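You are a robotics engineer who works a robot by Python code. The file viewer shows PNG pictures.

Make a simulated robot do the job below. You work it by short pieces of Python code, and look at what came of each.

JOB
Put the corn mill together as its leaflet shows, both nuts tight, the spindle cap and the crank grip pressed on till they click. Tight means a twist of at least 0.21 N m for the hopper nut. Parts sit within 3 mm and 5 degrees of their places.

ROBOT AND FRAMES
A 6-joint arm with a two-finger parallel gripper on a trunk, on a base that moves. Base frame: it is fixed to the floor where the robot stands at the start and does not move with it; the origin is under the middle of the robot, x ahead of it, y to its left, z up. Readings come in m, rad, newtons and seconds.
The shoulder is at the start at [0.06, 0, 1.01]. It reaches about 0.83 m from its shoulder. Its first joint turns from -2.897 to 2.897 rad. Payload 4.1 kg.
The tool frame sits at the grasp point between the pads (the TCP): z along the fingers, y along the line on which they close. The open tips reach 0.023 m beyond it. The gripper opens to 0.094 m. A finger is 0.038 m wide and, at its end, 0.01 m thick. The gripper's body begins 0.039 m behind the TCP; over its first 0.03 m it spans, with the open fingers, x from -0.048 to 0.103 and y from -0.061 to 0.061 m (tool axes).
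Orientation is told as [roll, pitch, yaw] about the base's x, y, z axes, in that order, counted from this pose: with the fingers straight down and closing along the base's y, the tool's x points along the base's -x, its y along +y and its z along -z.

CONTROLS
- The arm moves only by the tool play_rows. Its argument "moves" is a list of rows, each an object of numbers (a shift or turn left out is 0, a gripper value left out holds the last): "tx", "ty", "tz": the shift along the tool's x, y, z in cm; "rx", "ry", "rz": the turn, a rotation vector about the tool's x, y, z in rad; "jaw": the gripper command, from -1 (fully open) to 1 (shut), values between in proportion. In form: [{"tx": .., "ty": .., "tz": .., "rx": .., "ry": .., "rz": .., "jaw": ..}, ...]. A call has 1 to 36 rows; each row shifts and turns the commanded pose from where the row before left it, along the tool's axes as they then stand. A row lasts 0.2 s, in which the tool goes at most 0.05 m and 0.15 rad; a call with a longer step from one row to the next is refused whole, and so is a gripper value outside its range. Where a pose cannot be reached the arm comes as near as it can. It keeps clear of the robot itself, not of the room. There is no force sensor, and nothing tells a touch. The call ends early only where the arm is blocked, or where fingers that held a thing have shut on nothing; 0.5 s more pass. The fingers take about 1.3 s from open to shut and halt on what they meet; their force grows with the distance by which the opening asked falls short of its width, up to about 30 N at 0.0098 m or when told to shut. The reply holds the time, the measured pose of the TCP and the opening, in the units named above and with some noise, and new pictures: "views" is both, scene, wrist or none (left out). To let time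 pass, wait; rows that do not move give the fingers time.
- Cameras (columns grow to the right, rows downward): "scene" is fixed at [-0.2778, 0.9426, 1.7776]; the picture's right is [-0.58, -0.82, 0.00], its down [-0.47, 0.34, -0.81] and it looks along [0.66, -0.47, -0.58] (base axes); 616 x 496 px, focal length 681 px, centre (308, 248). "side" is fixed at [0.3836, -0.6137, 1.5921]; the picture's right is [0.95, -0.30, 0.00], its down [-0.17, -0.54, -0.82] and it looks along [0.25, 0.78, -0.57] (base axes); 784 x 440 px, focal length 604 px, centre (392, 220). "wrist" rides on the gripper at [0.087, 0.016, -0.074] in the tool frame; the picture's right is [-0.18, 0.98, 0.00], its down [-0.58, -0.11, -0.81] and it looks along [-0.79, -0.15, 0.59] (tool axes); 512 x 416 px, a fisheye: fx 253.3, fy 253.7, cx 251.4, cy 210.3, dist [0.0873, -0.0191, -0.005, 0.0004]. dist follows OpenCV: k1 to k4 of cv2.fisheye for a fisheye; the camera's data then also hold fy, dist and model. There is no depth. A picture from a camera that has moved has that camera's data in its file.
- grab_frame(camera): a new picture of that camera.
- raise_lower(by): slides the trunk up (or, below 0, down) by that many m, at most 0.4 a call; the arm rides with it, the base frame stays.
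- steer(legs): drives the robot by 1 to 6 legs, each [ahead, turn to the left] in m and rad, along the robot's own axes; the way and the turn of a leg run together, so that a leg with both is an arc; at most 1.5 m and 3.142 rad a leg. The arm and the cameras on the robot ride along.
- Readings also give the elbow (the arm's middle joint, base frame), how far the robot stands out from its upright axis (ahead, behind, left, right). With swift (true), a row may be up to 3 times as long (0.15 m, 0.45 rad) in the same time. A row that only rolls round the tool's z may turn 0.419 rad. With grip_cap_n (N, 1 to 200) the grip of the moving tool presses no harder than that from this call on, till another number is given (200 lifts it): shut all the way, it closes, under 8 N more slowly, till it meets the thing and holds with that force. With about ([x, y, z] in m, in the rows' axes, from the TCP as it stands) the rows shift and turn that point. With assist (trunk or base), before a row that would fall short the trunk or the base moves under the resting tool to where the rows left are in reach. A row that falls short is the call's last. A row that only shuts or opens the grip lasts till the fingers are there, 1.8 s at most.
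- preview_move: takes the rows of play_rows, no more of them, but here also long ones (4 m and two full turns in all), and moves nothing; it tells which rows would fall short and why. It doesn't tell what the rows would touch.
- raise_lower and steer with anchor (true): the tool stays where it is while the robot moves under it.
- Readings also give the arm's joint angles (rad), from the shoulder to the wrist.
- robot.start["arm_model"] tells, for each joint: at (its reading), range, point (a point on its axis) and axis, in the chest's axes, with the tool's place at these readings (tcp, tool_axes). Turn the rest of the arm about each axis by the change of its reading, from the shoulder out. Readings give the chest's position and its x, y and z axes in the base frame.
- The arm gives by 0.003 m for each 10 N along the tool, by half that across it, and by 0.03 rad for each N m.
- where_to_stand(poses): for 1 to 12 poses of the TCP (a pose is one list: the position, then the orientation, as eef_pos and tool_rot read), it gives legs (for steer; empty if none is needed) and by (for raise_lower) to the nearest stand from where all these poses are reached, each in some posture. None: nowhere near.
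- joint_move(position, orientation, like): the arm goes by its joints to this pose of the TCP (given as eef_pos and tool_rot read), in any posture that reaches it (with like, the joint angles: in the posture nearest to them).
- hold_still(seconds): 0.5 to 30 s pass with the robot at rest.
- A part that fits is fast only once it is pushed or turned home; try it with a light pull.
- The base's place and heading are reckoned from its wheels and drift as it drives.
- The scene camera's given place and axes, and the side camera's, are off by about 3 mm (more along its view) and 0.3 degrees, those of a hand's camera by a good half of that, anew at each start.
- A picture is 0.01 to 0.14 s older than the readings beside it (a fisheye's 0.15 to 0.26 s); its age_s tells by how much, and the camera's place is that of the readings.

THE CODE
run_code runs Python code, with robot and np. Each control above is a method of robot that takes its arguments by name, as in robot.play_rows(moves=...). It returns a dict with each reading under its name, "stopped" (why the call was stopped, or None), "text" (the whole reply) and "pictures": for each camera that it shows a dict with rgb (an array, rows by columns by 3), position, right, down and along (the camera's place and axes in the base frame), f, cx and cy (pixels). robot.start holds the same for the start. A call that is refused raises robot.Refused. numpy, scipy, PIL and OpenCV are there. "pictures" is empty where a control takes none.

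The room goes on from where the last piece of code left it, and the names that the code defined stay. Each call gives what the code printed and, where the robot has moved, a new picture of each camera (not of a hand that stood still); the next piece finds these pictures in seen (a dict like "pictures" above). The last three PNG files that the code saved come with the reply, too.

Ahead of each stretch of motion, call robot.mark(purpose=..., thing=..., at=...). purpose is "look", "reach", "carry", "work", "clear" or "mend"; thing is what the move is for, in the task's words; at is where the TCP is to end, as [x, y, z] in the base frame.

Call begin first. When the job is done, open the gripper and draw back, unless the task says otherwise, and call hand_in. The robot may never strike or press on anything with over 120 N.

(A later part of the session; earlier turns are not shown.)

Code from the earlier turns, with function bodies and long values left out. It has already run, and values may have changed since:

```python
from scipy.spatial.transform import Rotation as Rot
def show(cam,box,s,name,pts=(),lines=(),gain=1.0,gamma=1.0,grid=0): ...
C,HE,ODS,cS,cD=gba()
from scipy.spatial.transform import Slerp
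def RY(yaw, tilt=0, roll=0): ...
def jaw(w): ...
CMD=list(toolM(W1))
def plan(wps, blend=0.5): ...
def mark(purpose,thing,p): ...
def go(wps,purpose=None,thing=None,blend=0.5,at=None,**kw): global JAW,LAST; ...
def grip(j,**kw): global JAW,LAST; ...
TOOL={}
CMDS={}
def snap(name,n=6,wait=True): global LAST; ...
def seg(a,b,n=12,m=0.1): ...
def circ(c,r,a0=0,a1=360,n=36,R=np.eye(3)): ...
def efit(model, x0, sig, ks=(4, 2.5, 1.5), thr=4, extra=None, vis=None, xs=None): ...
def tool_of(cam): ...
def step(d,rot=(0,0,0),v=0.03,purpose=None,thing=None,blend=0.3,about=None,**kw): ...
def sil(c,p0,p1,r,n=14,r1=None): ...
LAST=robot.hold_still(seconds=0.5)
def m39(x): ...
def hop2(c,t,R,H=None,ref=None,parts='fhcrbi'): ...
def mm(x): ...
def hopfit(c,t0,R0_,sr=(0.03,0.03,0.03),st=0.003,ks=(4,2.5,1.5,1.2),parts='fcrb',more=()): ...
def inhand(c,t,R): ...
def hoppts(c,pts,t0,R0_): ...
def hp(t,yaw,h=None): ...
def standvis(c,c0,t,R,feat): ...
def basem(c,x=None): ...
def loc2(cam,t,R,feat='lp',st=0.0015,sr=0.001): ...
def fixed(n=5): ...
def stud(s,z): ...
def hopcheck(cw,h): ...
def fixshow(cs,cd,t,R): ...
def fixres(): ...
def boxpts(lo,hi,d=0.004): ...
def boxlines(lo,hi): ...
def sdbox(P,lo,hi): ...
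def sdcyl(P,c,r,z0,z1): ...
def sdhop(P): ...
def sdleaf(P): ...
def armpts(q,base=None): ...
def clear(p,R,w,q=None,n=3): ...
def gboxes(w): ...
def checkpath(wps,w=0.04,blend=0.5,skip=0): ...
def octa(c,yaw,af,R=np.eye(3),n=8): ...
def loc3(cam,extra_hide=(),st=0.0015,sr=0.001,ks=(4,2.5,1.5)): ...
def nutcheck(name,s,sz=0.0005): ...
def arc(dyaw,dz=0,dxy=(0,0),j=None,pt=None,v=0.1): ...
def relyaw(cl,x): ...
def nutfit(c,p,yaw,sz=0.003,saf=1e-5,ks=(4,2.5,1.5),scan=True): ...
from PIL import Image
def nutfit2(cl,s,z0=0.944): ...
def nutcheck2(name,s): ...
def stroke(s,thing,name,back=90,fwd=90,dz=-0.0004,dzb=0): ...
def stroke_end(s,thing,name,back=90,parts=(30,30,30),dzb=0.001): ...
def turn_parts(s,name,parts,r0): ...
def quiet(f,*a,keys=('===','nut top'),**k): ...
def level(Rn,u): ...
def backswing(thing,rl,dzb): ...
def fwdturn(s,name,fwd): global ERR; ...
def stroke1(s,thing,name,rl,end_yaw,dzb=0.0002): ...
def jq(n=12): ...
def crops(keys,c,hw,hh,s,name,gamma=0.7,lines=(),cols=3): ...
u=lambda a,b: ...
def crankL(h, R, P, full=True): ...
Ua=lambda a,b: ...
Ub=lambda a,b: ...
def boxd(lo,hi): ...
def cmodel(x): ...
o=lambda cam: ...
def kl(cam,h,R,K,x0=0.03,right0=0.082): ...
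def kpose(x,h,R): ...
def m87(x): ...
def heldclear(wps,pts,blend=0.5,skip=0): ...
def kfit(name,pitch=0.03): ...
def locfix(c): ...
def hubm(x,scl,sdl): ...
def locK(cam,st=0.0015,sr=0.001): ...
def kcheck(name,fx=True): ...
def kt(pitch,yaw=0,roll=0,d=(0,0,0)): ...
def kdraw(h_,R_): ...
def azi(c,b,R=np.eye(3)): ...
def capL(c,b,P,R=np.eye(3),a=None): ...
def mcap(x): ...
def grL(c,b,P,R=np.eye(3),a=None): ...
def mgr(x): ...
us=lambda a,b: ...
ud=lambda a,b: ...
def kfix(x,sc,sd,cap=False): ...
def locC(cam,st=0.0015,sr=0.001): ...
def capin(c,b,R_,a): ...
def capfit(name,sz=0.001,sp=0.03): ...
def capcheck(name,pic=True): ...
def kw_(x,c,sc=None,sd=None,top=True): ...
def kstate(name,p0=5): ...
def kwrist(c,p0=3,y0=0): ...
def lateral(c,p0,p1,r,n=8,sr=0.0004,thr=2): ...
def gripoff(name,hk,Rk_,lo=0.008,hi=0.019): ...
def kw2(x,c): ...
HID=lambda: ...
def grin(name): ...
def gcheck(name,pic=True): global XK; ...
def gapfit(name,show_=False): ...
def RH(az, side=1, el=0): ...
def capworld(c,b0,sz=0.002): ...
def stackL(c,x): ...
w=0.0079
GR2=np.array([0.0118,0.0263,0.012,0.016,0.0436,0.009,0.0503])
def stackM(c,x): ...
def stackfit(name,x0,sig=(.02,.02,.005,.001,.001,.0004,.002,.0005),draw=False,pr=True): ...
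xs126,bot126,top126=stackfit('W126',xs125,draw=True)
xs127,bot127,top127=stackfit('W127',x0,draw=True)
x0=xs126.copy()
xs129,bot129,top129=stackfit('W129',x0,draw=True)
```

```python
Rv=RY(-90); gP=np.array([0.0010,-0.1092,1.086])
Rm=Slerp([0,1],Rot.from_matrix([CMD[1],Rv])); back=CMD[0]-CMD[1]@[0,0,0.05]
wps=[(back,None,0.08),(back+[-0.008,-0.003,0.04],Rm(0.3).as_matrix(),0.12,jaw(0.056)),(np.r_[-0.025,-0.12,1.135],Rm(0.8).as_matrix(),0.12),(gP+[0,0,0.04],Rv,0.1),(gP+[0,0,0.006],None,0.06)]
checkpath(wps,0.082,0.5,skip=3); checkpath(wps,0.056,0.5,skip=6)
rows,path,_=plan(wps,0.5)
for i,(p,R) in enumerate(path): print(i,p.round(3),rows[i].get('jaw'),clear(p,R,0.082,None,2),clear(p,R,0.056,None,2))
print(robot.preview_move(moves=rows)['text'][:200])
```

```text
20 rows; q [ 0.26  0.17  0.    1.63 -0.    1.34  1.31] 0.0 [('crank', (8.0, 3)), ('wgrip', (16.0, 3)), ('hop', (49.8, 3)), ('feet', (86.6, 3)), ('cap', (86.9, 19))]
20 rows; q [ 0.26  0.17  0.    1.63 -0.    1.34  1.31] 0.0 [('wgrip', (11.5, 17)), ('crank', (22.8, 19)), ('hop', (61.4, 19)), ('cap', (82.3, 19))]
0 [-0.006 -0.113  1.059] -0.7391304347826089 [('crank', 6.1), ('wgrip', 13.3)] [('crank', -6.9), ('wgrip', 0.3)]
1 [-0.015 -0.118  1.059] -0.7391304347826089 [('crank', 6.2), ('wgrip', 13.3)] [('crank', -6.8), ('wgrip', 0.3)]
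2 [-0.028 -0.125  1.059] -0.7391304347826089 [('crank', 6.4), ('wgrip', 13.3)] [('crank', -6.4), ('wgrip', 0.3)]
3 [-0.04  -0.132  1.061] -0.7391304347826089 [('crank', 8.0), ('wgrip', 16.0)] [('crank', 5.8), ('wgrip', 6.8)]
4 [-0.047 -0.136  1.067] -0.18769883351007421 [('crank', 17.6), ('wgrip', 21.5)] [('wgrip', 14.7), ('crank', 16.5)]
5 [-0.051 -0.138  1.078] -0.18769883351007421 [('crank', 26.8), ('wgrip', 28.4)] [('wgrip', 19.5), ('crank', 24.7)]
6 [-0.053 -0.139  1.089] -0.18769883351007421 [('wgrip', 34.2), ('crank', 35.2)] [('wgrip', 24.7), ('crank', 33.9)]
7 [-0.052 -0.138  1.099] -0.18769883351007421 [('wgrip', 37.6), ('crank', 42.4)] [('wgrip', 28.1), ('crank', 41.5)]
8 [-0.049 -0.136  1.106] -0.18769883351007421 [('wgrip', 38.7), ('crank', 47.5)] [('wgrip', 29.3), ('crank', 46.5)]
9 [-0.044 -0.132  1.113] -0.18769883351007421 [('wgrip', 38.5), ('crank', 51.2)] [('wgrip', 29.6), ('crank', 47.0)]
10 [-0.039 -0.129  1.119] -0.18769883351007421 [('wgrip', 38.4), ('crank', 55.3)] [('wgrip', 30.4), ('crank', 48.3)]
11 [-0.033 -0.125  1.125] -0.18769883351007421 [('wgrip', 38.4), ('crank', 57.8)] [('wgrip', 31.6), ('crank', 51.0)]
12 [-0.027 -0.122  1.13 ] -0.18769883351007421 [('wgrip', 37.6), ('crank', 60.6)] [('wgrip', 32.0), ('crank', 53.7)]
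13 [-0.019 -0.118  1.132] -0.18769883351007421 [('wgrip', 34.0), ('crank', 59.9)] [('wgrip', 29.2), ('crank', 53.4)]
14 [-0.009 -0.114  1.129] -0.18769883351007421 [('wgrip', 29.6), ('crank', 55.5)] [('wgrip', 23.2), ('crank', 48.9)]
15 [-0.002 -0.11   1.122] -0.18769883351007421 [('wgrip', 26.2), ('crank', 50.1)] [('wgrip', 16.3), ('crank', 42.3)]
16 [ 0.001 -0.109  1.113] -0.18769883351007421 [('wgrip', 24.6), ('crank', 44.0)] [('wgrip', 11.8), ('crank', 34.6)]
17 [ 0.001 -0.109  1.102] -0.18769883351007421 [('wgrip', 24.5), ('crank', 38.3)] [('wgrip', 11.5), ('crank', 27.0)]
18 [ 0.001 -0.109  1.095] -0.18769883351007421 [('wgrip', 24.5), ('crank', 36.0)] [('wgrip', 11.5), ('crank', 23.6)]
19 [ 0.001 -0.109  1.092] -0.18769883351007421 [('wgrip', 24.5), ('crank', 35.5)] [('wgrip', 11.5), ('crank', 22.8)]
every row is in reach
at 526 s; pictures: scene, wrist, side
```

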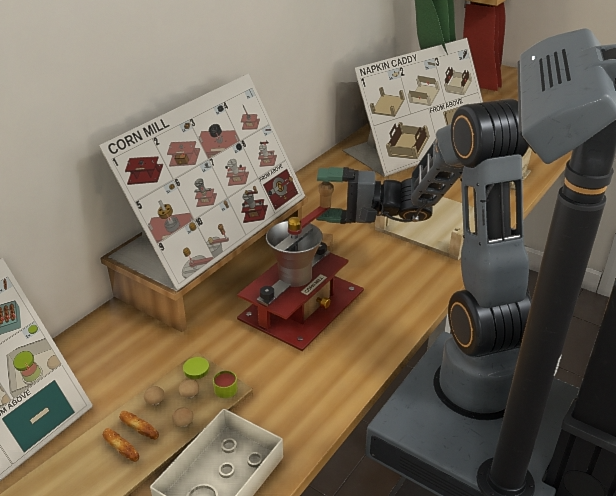

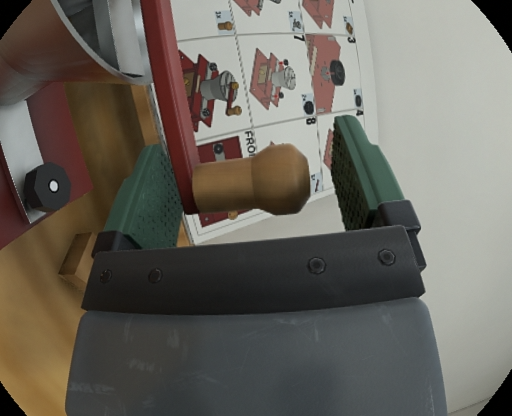

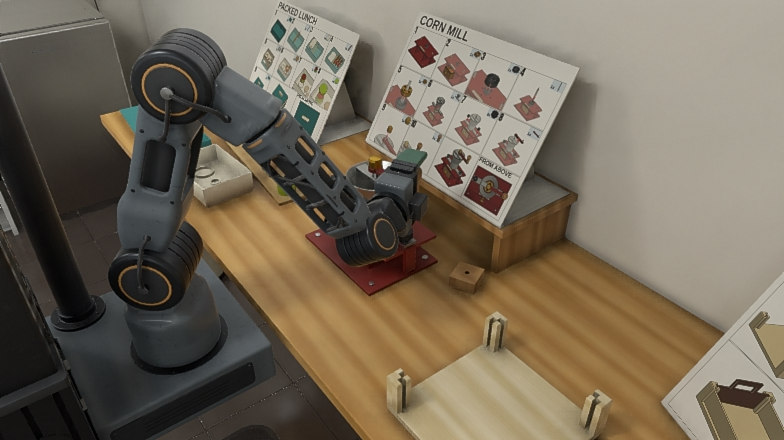

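```python
back=CMD[0]-CMD[1]@[0,0,0.055]+[0,0,-0.002]
wps=[(back,None,0.08),(back+[-0.002,0,0.04],Rm(0.3).as_matrix(),0.12),(np.r_[-0.022,-0.119,1.13],Rm(0.8).as_matrix(),0.12,jaw(0.054)),(gP+[0,0,0.038],Rv,0.1),(gP+[0,0,0.002],None,0.06)]
checkpath(wps,0.082,0.5,skip=3); checkpath(wps,0.054,0.5,skip=6)
go(wps,'reach','crank grip',blend=0.5)
snap('W130'); C['SW130'],C['DW130']=fixed(6)
xg130=gapfit('W130',True)
c=C['W130']; h_,R_,T_,b=stackL(c,xs129)
L=[l for _,l in grL(c,b,GR2,R_)]+[seg(T_(0.02,s*w,0),T_(0.10,s*w,0),20,0) for s in (1,-1)]
show(c,(130,0,370,260),4,'a.png',gamma=0.8,lines=L)
```

```text
21 rows; q [ 0.26  0.18  0.    1.64 -0.    1.33  1.31] 0.0 [('crank', (9.4, 3)), ('wgrip', (14.0, 3)), ('hop', (49.4, 3)), ('feet', (83.7, 3)), ('cap', (86.4, 20)), ('plate', (89.3, 4))]
21 rows; q [ 0.26  0.18  0.    1.64 -0.    1.33  1.31] 0.0 [('wgrip', (10.5, 17)), ('crank', (21.1, 20)), ('hop', (58.1, 20)), ('cap', (81.5, 20))]
tool [ 0.0008 -0.1091  1.0874] [-89.9    0.06  -0.12] err mm [-0.24  0.09 -0.6 ] deg [-0.06  0.12  0.1 ] spread [ 1.5  0.8  0.   1.  -0.8  0.8]
  stopped None grip 0.0535 q [0.264, 0.178, 0.0, 1.637, -0.002, 1.328, 1.311] trunk [-0.44, 0.15] t 530.2
tool [ 0.0011 -0.1091  1.0873] [-89.91   0.03  -0.07] err mm [ 0.05  0.15 -0.73] deg [-0.03  0.07  0.09] spread [ 1.5  0.7  0.1  1.3 -0.6  1. ]
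   W130 pitch 1.85 yaw 0.54 hub [-0.35 -0.7   0.74] GAP -0.64 cap dz -3.27 115 0.23 lag -0.73
at 531 s; pictures: scene, wrist, side, c.png, a.png
```

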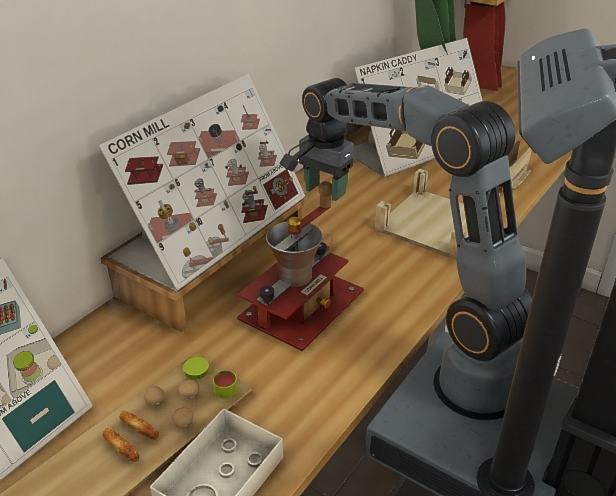

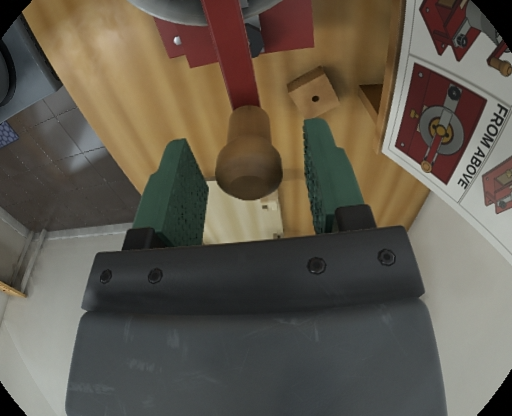

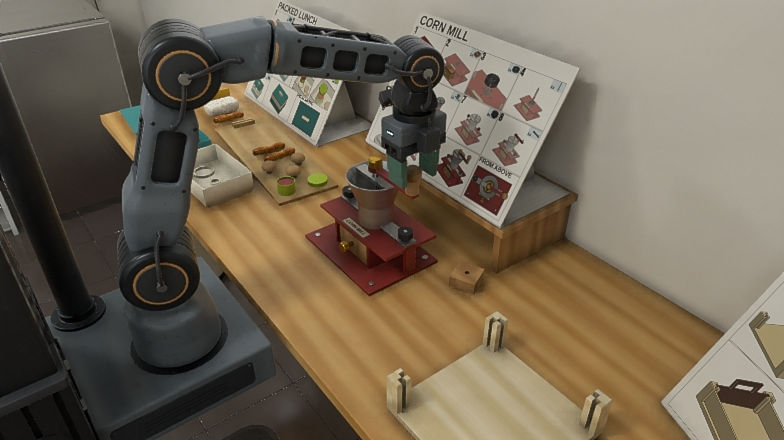

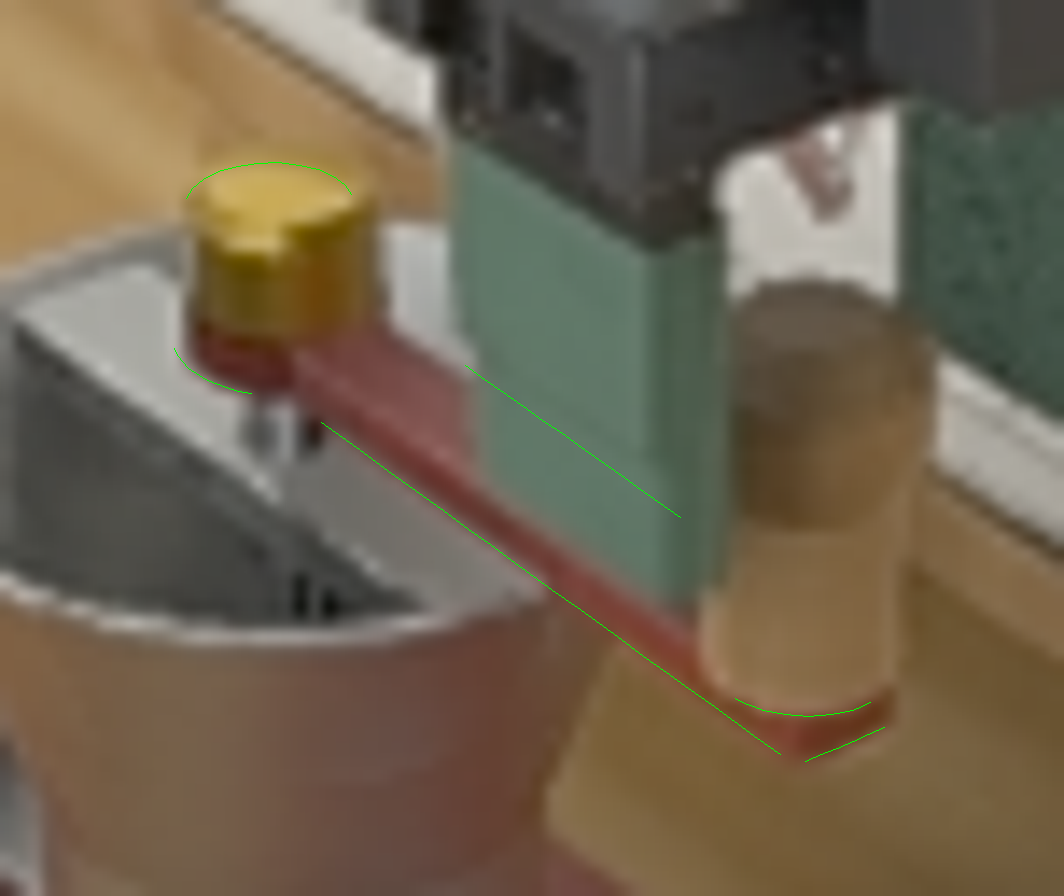

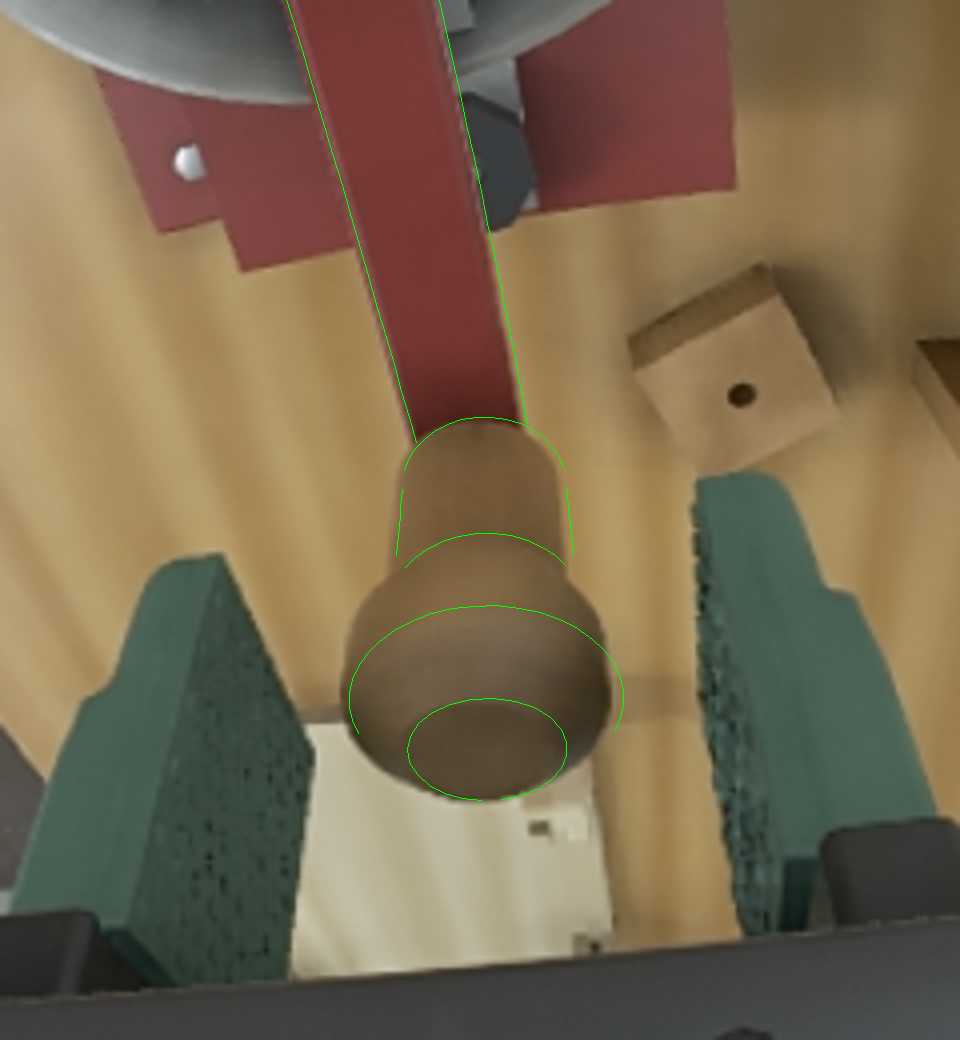

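```python
def topM(c,x):
    # x: grip bottom xyz, tilt rx, ry ; crank centre x at the pin, crank yaw
    R_=Rot.from_rotvec([x[3],x[4],0]).as_matrix(); b=np.array(x[:3]); a=azi(c,b,R_); u=R_[:,2]
    o=[(c,circ(b,GR2[0],a-40,a+40,12,R_))]+sil(c,b+u*0.003,b+u*0.017,GR2[0],10)+sil(c,b+u*0.0365,b+u*0.043,GR2[3],6)
    o+=[(c,circ(b+u*GR2[4],GR2[3],a+95,a+135,8,R_)),(c,circ(b+u*GR2[4],GR2[3],a-135,a-95,8,R_)),(c,circ(b+u*GR2[6],GR2[5],a+160,a+200,6,R_))]
    for s in (1,-1): o+=[(c,seg([x[5]+s*0.0079-0.015*x[6],b[1]+0.015,b[2]-0.001],[x[5]+s*0.0079-0.042*x[6],b[1]+0.042,b[2]-0.001],20,0))]
    return o
def topfit(name,x0):
    c=C[name]; x=efit(lambda x:topM(c,x),x0,[.002,.002,.001,.02,.02,.002,.02],ks=(4,2.5,1.5)); t,R=tool_of(c)
    print(name,'grip bottom',x[:3],'tilt',np.degrees(x[3:5]).round(2),'side offset on crank',round((x[0]-x[5])*1000,2),'yaw',round(np.degrees(x[6]),2),'rel tool',((x[:3]-t)*1000).round(2),efit.info['n'],round(efit.info['rms'],2)); return x
xt130=topfit('W130',[0.0008,-0.1075,1.0348,np.radians(1.7),0,0.0008,0.005])
mark('work','crank grip',CMD[0]+[0,0,0.005])
grip(1,grip_cap_n=3)
snap('W131'); C['SW131'],C['DW131']=fixed(6); print(LAST['grip_width'])
xt131=topfit('W131',xt130); xg131=gapfit('W131',True)
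```

```text
W130 grip bottom [ 0.0003 -0.1079  1.0345] tilt [ 1.59 -0.24] side offset on crank 0.1 yaw -0.12 rel tool [ -0.76   1.19 -52.79] 103 0.25
tool [ 0.0009 -0.1088  1.087 ] [-89.86   0.1   -0.08] err mm [-0.08  0.39 -1.05] deg [-0.1   0.08  0.14] spread [ 1.5  0.7  0.1  0.9 -0.2  0.5]
  stopped None grip 0.0312 q [0.262, 0.178, 0.0, 1.639, -0.002, 1.326, 1.311] trunk [-0.44, 0.15] t 533.4
tool [ 0.0009 -0.1088  1.087 ] [-89.86   0.1   -0.08] err mm [-0.08  0.39 -1.05] deg [-0.1   0.08  0.14] spread [ 1.5  0.7  0.1  0.9 -0.2  0.5]
0.0312
W131 grip bottom [ 0.0008 -0.1077  1.0347] tilt [ 0.78 -0.39] side offset on crank 0.06 yaw 0.64 rel tool [ -0.09   1.09 -52.25] 81 0.24
   W131 pitch 1.89 yaw 0.79 hub [-0.4  -0.71  0.77] GAP -0.61 cap dz -3.06 119 0.25 lag -1.05
at 534 s; pictures: scene, wrist, side, c.png
```

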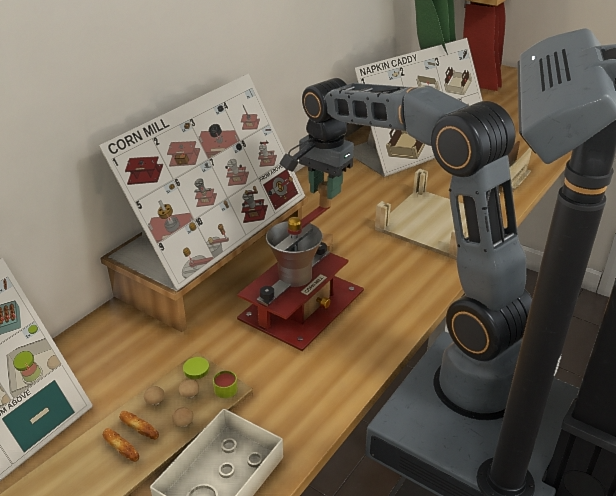

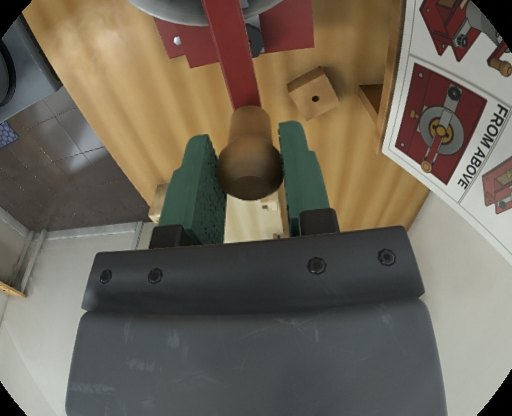

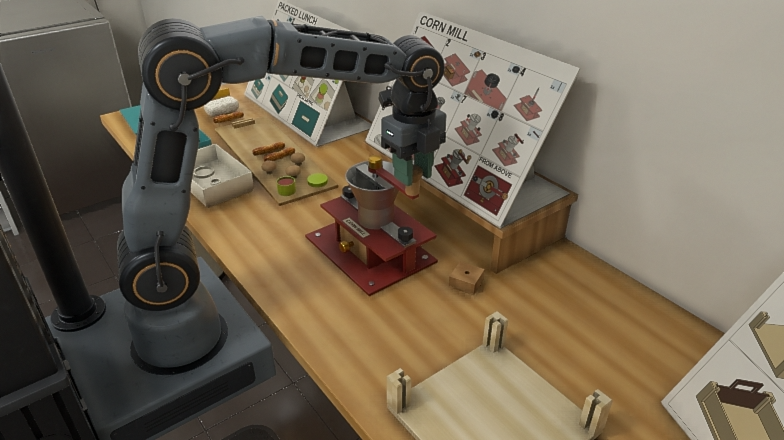

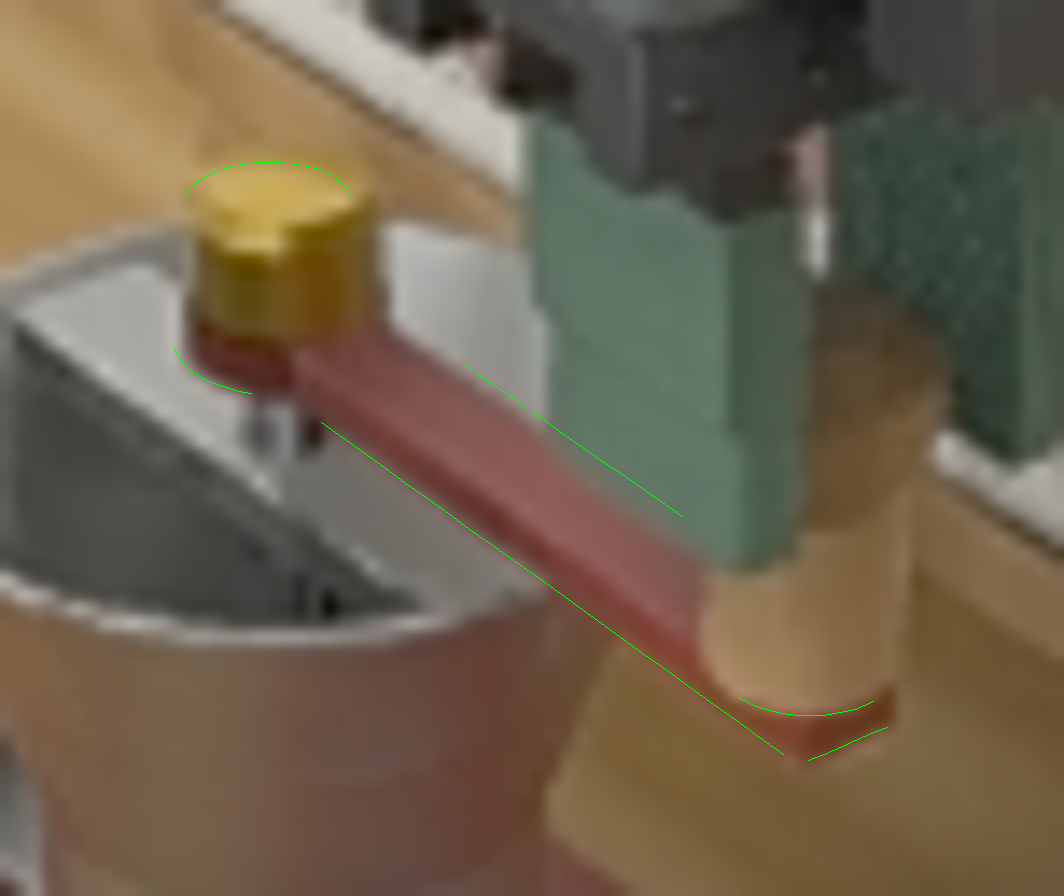

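```python
hub=np.r_[0.001,0.0,1.0335]
step([0,0,0],(-2.2,0,0),0.008,'work','crank grip',about=hub-CMD[0])
snap('W132'); C['SW132'],C['DW132']=fixed(6); print(LAST['grip_width'])
x0=xt131.copy(); x0[:3]+=[0,0,0.004]; x0[3]=0
xt132=topfit('W132',x0)
GB0=np.array([0.001,-0.1082,1.0392]); xg132=gapfit('W132',True)
crops(['DW131','DW132'],np.r_[0,-0.055,1.04],34,28,9,'b.png',0.7,cols=2)
```

```text
tool [-0.0007 -0.1062  1.0918] [-89.97   2.38  -0.22] err mm [-1.75  0.87 -0.35] deg [-0.18  0.22  0.02] spread [ 1.1 -0.7  0.9  1.4 -1.5 -0.1]
  stopped None grip 0.0312 q [0.243, 0.166, 0.0, 1.642, -0.042, 1.328, 1.342] trunk [-0.44, 0.15] t 535.3
tool [-0.0005 -0.1062  1.0918] [-89.97   2.34  -0.19] err mm [-1.48  0.8  -0.34] deg [-0.14  0.19  0.02] spread [ 1.1 -0.6  0.9  1.3 -1.   0.3]
0.0312
W132 grip bottom [-0.0005 -0.1072  1.039 ] tilt [-0.66 -0.78] side offset on crank -0.02 yaw 0.34 rel tool [  0.01  -0.95 -52.86] 84 0.23
   W132 pitch -0.26 yaw 0.19 hub [-0.64 -0.89  0.7 ] GAP -0.22 cap dz -3.2 128 0.27 lag -0.34
at 536 s; pictures: scene, wrist, side, c.png, b.png
```

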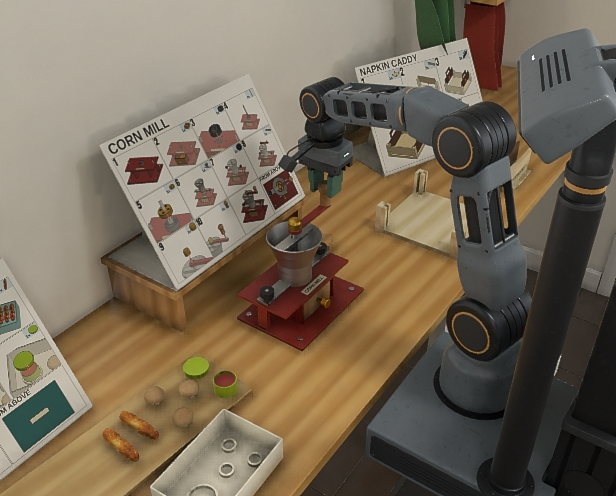

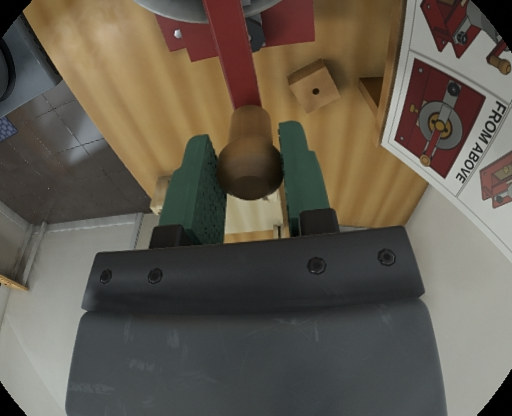

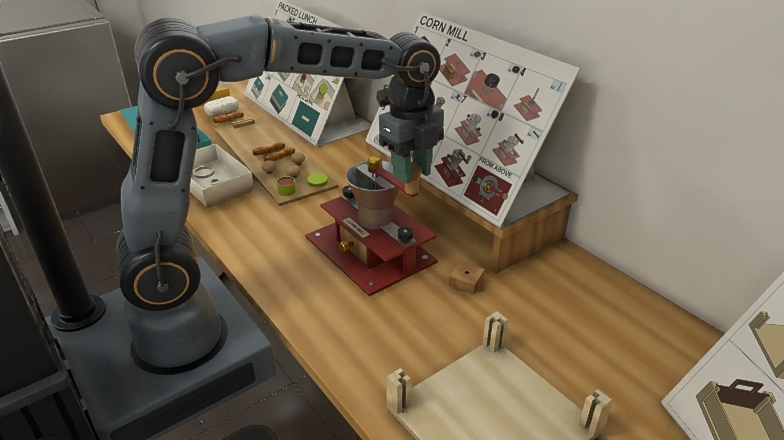

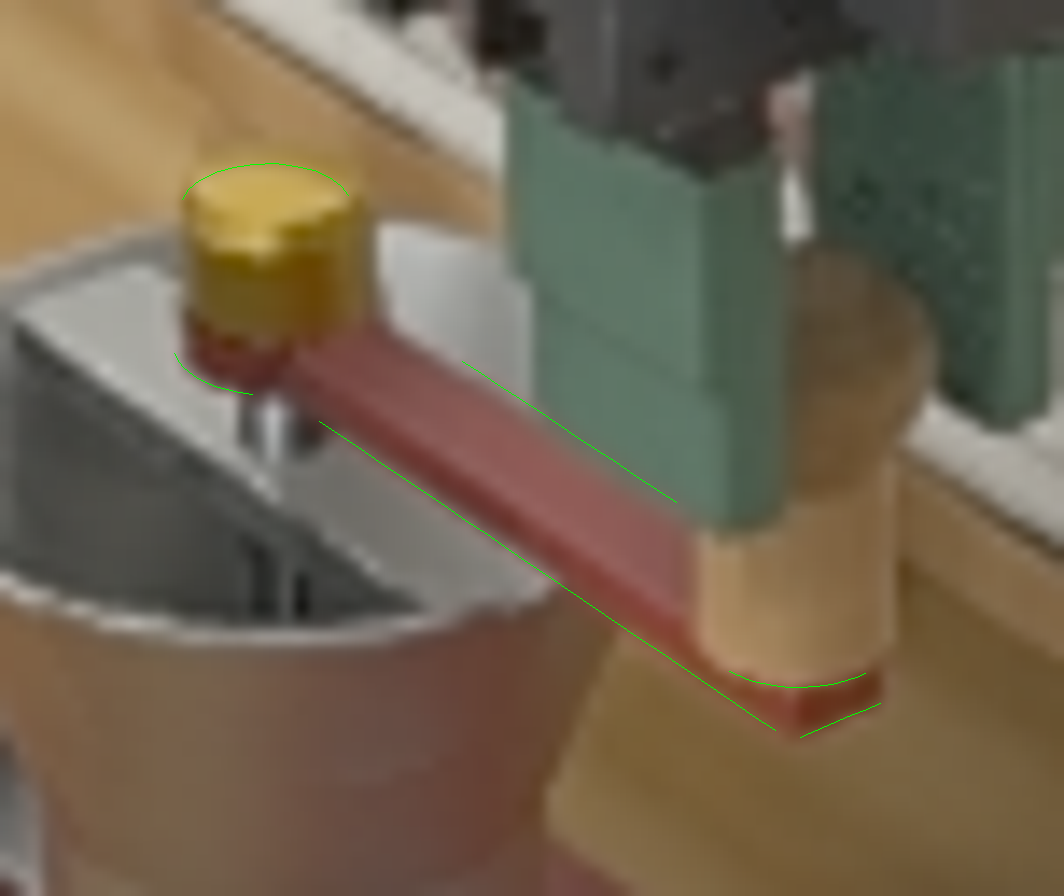

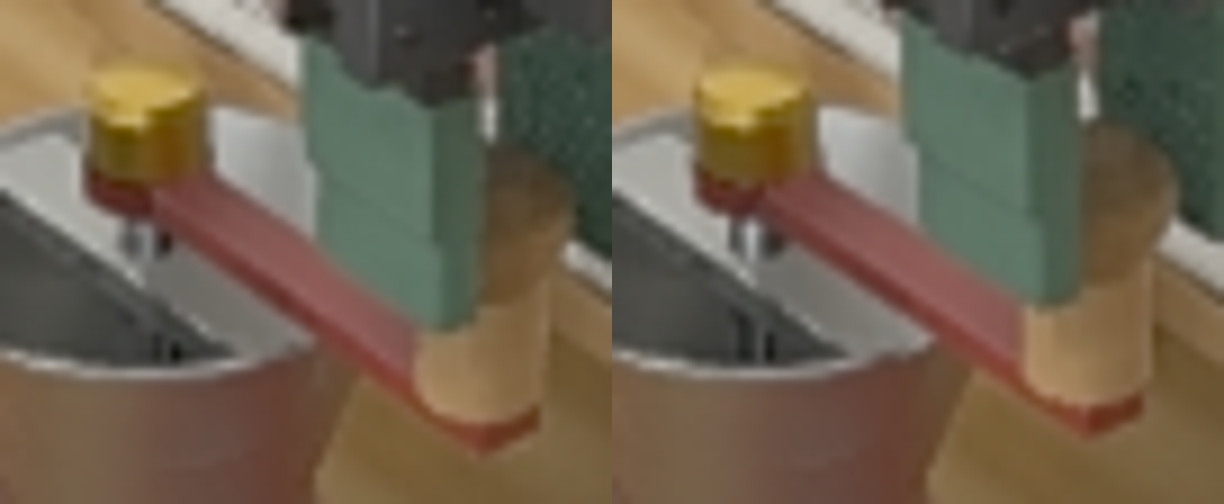

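```python
step([0.0005,0,0],(1.6,0,0),0.008,'work','crank grip',about=hub-CMD[0])
endP=np.array([-0.13,-0.10,1.19])
mark('clear','crank grip',endP)
grip(jaw(0.06),grip_cap_n=200)
wps=[(CMD[0]+[0,0,0.045],None,0.08),(endP,RY(-50),0.15,-1.0)]
checkpath(wps,0.06,0.5)
go(wps,'clear','corn mill',blend=0.5)
snap('W133'); C['SW133'],C['DW133']=fixed(8)
GB0=np.array([0.001,-0.1082,1.0352]); xg133=gapfit('W133',True)
crops(['SW133','DW133'],np.r_[0,-0.02,0.96],85,85,4,'b.png',0.75,cols=2)
```

```text
tool [ 0.0011 -0.1091  1.0876] [-89.97   0.66  -0.26] err mm [-0.45 -0.47 -1.56] deg [-0.06  0.26  0.03] spread [ 0.1 -0.1  1.   0.6 -0.2  0.9]
  stopped None grip 0.0312 q [0.258, 0.178, 0.0, 1.637, -0.012, 1.328, 1.321] trunk [-0.44, 0.15] t 536.9
tool [ 0.001  -0.109   1.0876] [-89.97   0.66  -0.26] err mm [-0.5  -0.33 -1.58] deg [-0.06  0.26  0.03] spread [ 0.1 -0.   1.   0.6 -0.2  0.8]
  stopped None grip 0.0603 q [0.258, 0.178, 0.0, 1.637, -0.012, 1.328, 1.321] trunk [-0.44, 0.15] t 537.9
11 rows; q [ 0.35 -0.24  0.    1.78 -0.    1.6   0.53] 0.0 [('wgrip', (13.0, 0)), ('crank', (24.3, 0)), ('hop', (61.4, 0)), ('cap', (82.4, 0))]
tool [-0.1287 -0.0983  1.1901] [-49.96  -0.08   0.15] err mm [1.29 1.74 0.09] deg [ 0.16 -0.06  0.04] spread [-0.7 -0.7 -1.1 -0.1 -1.  -0.2]
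  stopped None grip 0.0939 q [0.342, -0.234, 0.0, 1.78, 0.002, 1.595, 0.536] trunk [-0.44, 0.15] t 540.5
tool [-0.1283 -0.0981  1.19  ] [-50.01  -0.13   0.12] err mm [1.75 1.89 0.04] deg [ 0.18 -0.   -0.01] spread [-0.8 -0.8 -1.  -0.1 -0.6 -0. ]
   W133 pitch 2.12 yaw 0.77 hub [-0.49 -0.74  0.68] GAP -0.29 cap dz -3.28 125 0.26 lag 0.04
at 541 s; pictures: scene, wrist, side, c.png, b.png
```

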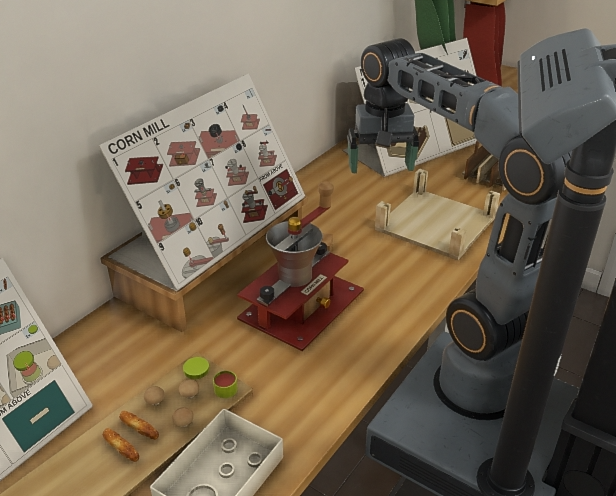

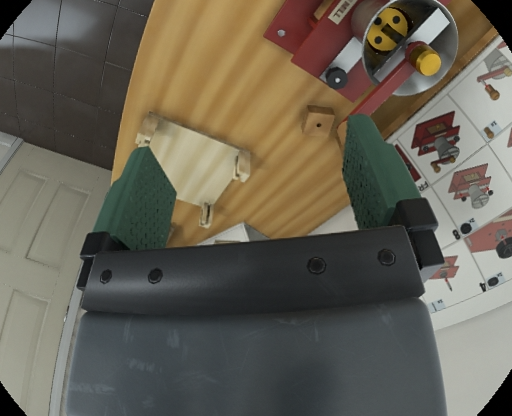

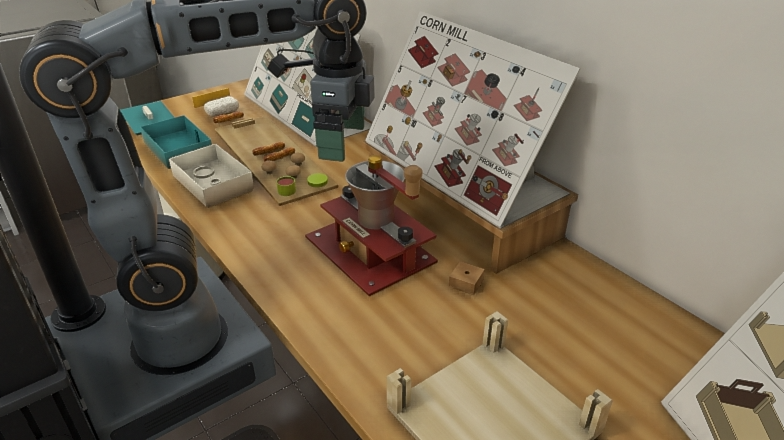

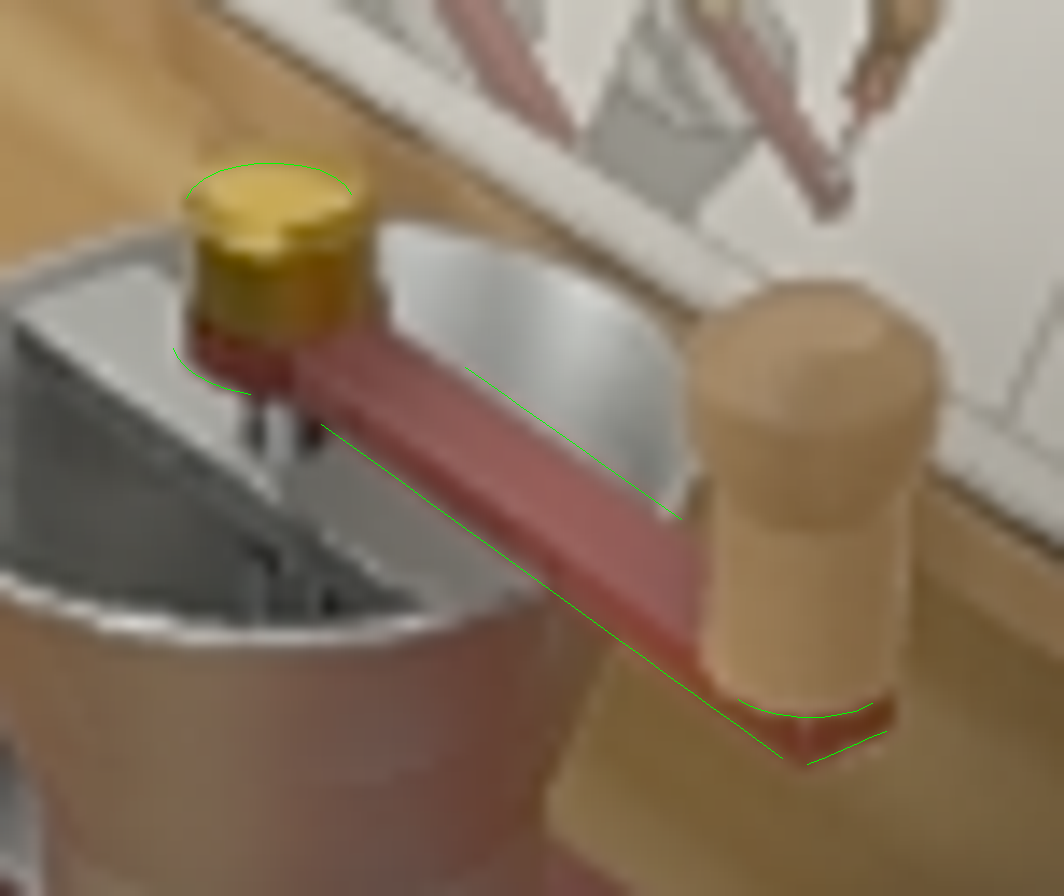

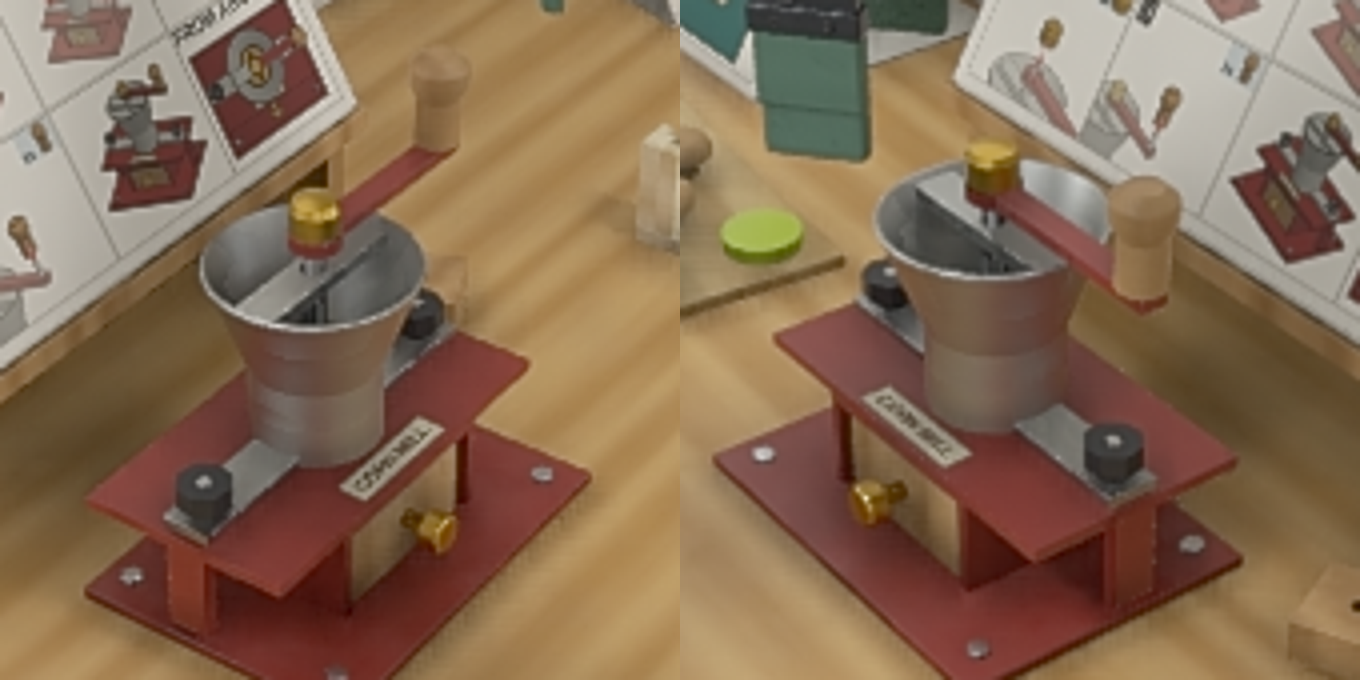

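```python
LAST=robot.hold_still(seconds=6)
C['SW134'],C['DW134']=fixed(8); TOOL['W134']=TOOL['W133']; CMDS['W134']=CMDS['W133']
xg134=gapfit('W134')
names=sorted([k[1:] for k in C if k.startswith('DW') and k[2:].isdigit() and int(k[2:])>=100],key=lambda s:int(s[1:]))
for n in names:
    print(n,TOOL[n][0].round(3) if n in TOOL else None,end=' '); 
    try: kstate(n,1.5)
    except Exception as e: print(e)
a=np.hstack([np.array(Image.fromarray(robot.start['pictures']['scene']['rgb'].astype('uint8'))),np.clip(C['SW134'].img,0,255).astype('uint8')]); Image.fromarray(a).resize((1848,744),Image.BICUBIC).save('a.png')
b=np.vstack([np.array(robot.start['pictures']['side']['rgb']).astype('uint8'),np.clip(C['DW134'].img,0,255).astype('uint8')]); Image.fromarray(b).resize((1176,1320),Image.BICUBIC).save('b.png')
```

```text
W134 pitch 2.11 yaw 0.76 hub [-0.49 -0.75  0.67] GAP -0.28 cap dz -3.25 125 0.25 lag 0.04
W101 [-0.002  0.001  1.075]   crank pitch,yaw,roll [ 4.4  -3.35  0.02] pivot shift [ 0.58 -1.85  2.34] 57 0.34
W102 [ 0.001 -0.     1.072]   crank pitch,yaw,roll [ 4.17 -3.5  -0.02] pivot shift [ 0.16 -2.51  2.61] 54 0.36
W103 [-0.     0.002  1.067]   crank pitch,yaw,roll [ 2.16 -1.66  0.1 ] pivot shift [ 0.09 -1.21  1.3 ] 57 0.39
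W104 [-0.     0.003  1.065]   crank pitch,yaw,roll [ 0.28 -2.79 -0.23] pivot shift [-0.37 -0.14  0.26] 84 0.3
W105 [0.    0.001 1.063]   crank pitch,yaw,roll [ 0.42 -0.37 -0.28] pivot shift [-0.03 -0.93 -0.22] 84 0.29
W106 [-0.     0.001  1.063]   crank pitch,yaw,roll [ 0.44 -0.27 -0.22] pivot shift [-0.08 -0.58 -0.25] 83 0.27
W107 [0.001 0.001 1.064]   crank pitch,yaw,roll [ 1.37  0.25 -0.22] pivot shift [ 0.38 -0.37  1.25] 86 0.29
W108 None   crank pitch,yaw,roll [ 1.13 -0.27 -0.29] pivot shift [ 0.38 -0.81 -0.72] 76 0.28
W109 [ 0.001 -0.273  0.932]   crank pitch,yaw,roll [ 1.83  0.81 -0.12] pivot shift [-0.57 -0.87  0.35] 83 0.29
W112 [ 0.002 -0.11   1.122]   crank pitch,yaw,roll [ 1.84  0.8  -0.36] pivot shift [-0.69 -0.76  0.27] 90 0.29
W113 [ 0.001 -0.112  1.117]   crank pitch,yaw,roll [ 1.84  0.81 -0.35] pivot shift [-0.65 -0.78  0.26] 90 0.3
W114 [ 0.002 -0.111  1.111]   crank pitch,yaw,roll [ 1.95  1.38 -0.32] pivot shift [-0.75 -0.65  0.39] 92 0.32
W115 [ 0.001 -0.111  1.106]   crank pitch,yaw,roll [ 1.99  1.43 -0.36] pivot shift [-0.81 -0.59  0.4 ] 91 0.32
W116 [ 0.    -0.11   1.094]   crank pitch,yaw,roll [ 2.01  0.83 -0.35] pivot shift [-0.79 -1.08  0.28] 91 0.3
W117 [-0.001 -0.11   1.089]   crank pitch,yaw,roll [ 2.53  0.34 -0.31] pivot shift [-0.61 -1.01  0.21] 82 0.29
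W118 [-0.001 -0.111  1.087]   crank pitch,yaw,roll [ 0.99 -0.04  0.12] pivot shift [-0.19 -0.82  1.36] 68 0.39
W119 [-0.001 -0.111  1.087]   crank pitch,yaw,roll [5.32 0.39 0.07] pivot shift [ 0.03 -1.68  1.2 ] 59 0.39
W121 [ 0.001 -0.     1.072]   crank pitch,yaw,roll [ 9.18  0.19 -0.04] pivot shift [ 0.05 -1.29  0.84] 58 0.37
W122 [-0.001  0.001  1.064]   crank pitch,yaw,roll [ 1.27 -1.18 -0.27] pivot shift [-0.36 -0.45  0.15] 82 0.3
W123 [-0.     0.     1.063]   crank pitch,yaw,roll [-1.97 -3.65 -0.31] pivot shift [ 0.19 -0.97 -0.16] 70 0.32
W124 [-0.     0.     1.063]   crank pitch,yaw,roll [-1.89 -3.72 -0.33] pivot shift [ 0.3  -0.78 -0.24] 72 0.31
W125 [-0.041 -0.133  1.056]   crank pitch,yaw,roll [ 2.22 -0.   -0.19] pivot shift [-0.52 -0.4   0.54] 82 0.35
W126 [-0.004 -0.112  1.06 ]   crank pitch,yaw,roll [ 4.3   1.73 -0.21] pivot shift [ 0.14 -1.21 -0.24] 68 0.32
W127 [-0.004 -0.111  1.059]   crank pitch,yaw,roll [ 3.24  1.68 -0.17] pivot shift [ 0.65 -1.13  0.06] 66 0.33
W128 [-0.004 -0.111  1.059]   crank pitch,yaw,roll [ 3.13  1.79 -0.15] pivot shift [ 0.45 -0.81  0.17] 68 0.34
W129 [-0.004 -0.111  1.059]   crank pitch,yaw,roll [ 2.86  0.25 -0.18] pivot shift [ 0.41 -1.46  0.18] 65 0.32
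W130 [ 0.001 -0.109  1.087]   crank pitch,yaw,roll [ 1.68  0.05 -0.17] pivot shift [ 0.2  -0.91  0.42] 76 0.27
W131 [ 0.001 -0.109  1.087]   crank pitch,yaw,roll [ 1.79  0.34 -0.32] pivot shift [ 0.02 -0.84  0.52] 83 0.3
W132 [-0.    -0.106  1.092]   crank pitch,yaw,roll [-0.    0.23 -0.39] pivot shift [-0.73 -0.63  0.79] 89 0.31
W133 [-0.128 -0.098  1.19 ]   crank pitch,yaw,roll [ 2.01  0.33 -0.43] pivot shift [-0.21 -0.97  0.45] 87 0.29
W134 [-0.128 -0.098  1.19 ]   crank pitch,yaw,roll [ 2.    0.32 -0.44] pivot shift [-0.21 -1.    0.45] 87 0.29
at 547 s; pictures: scene, wrist, side, a.png, b.png
```

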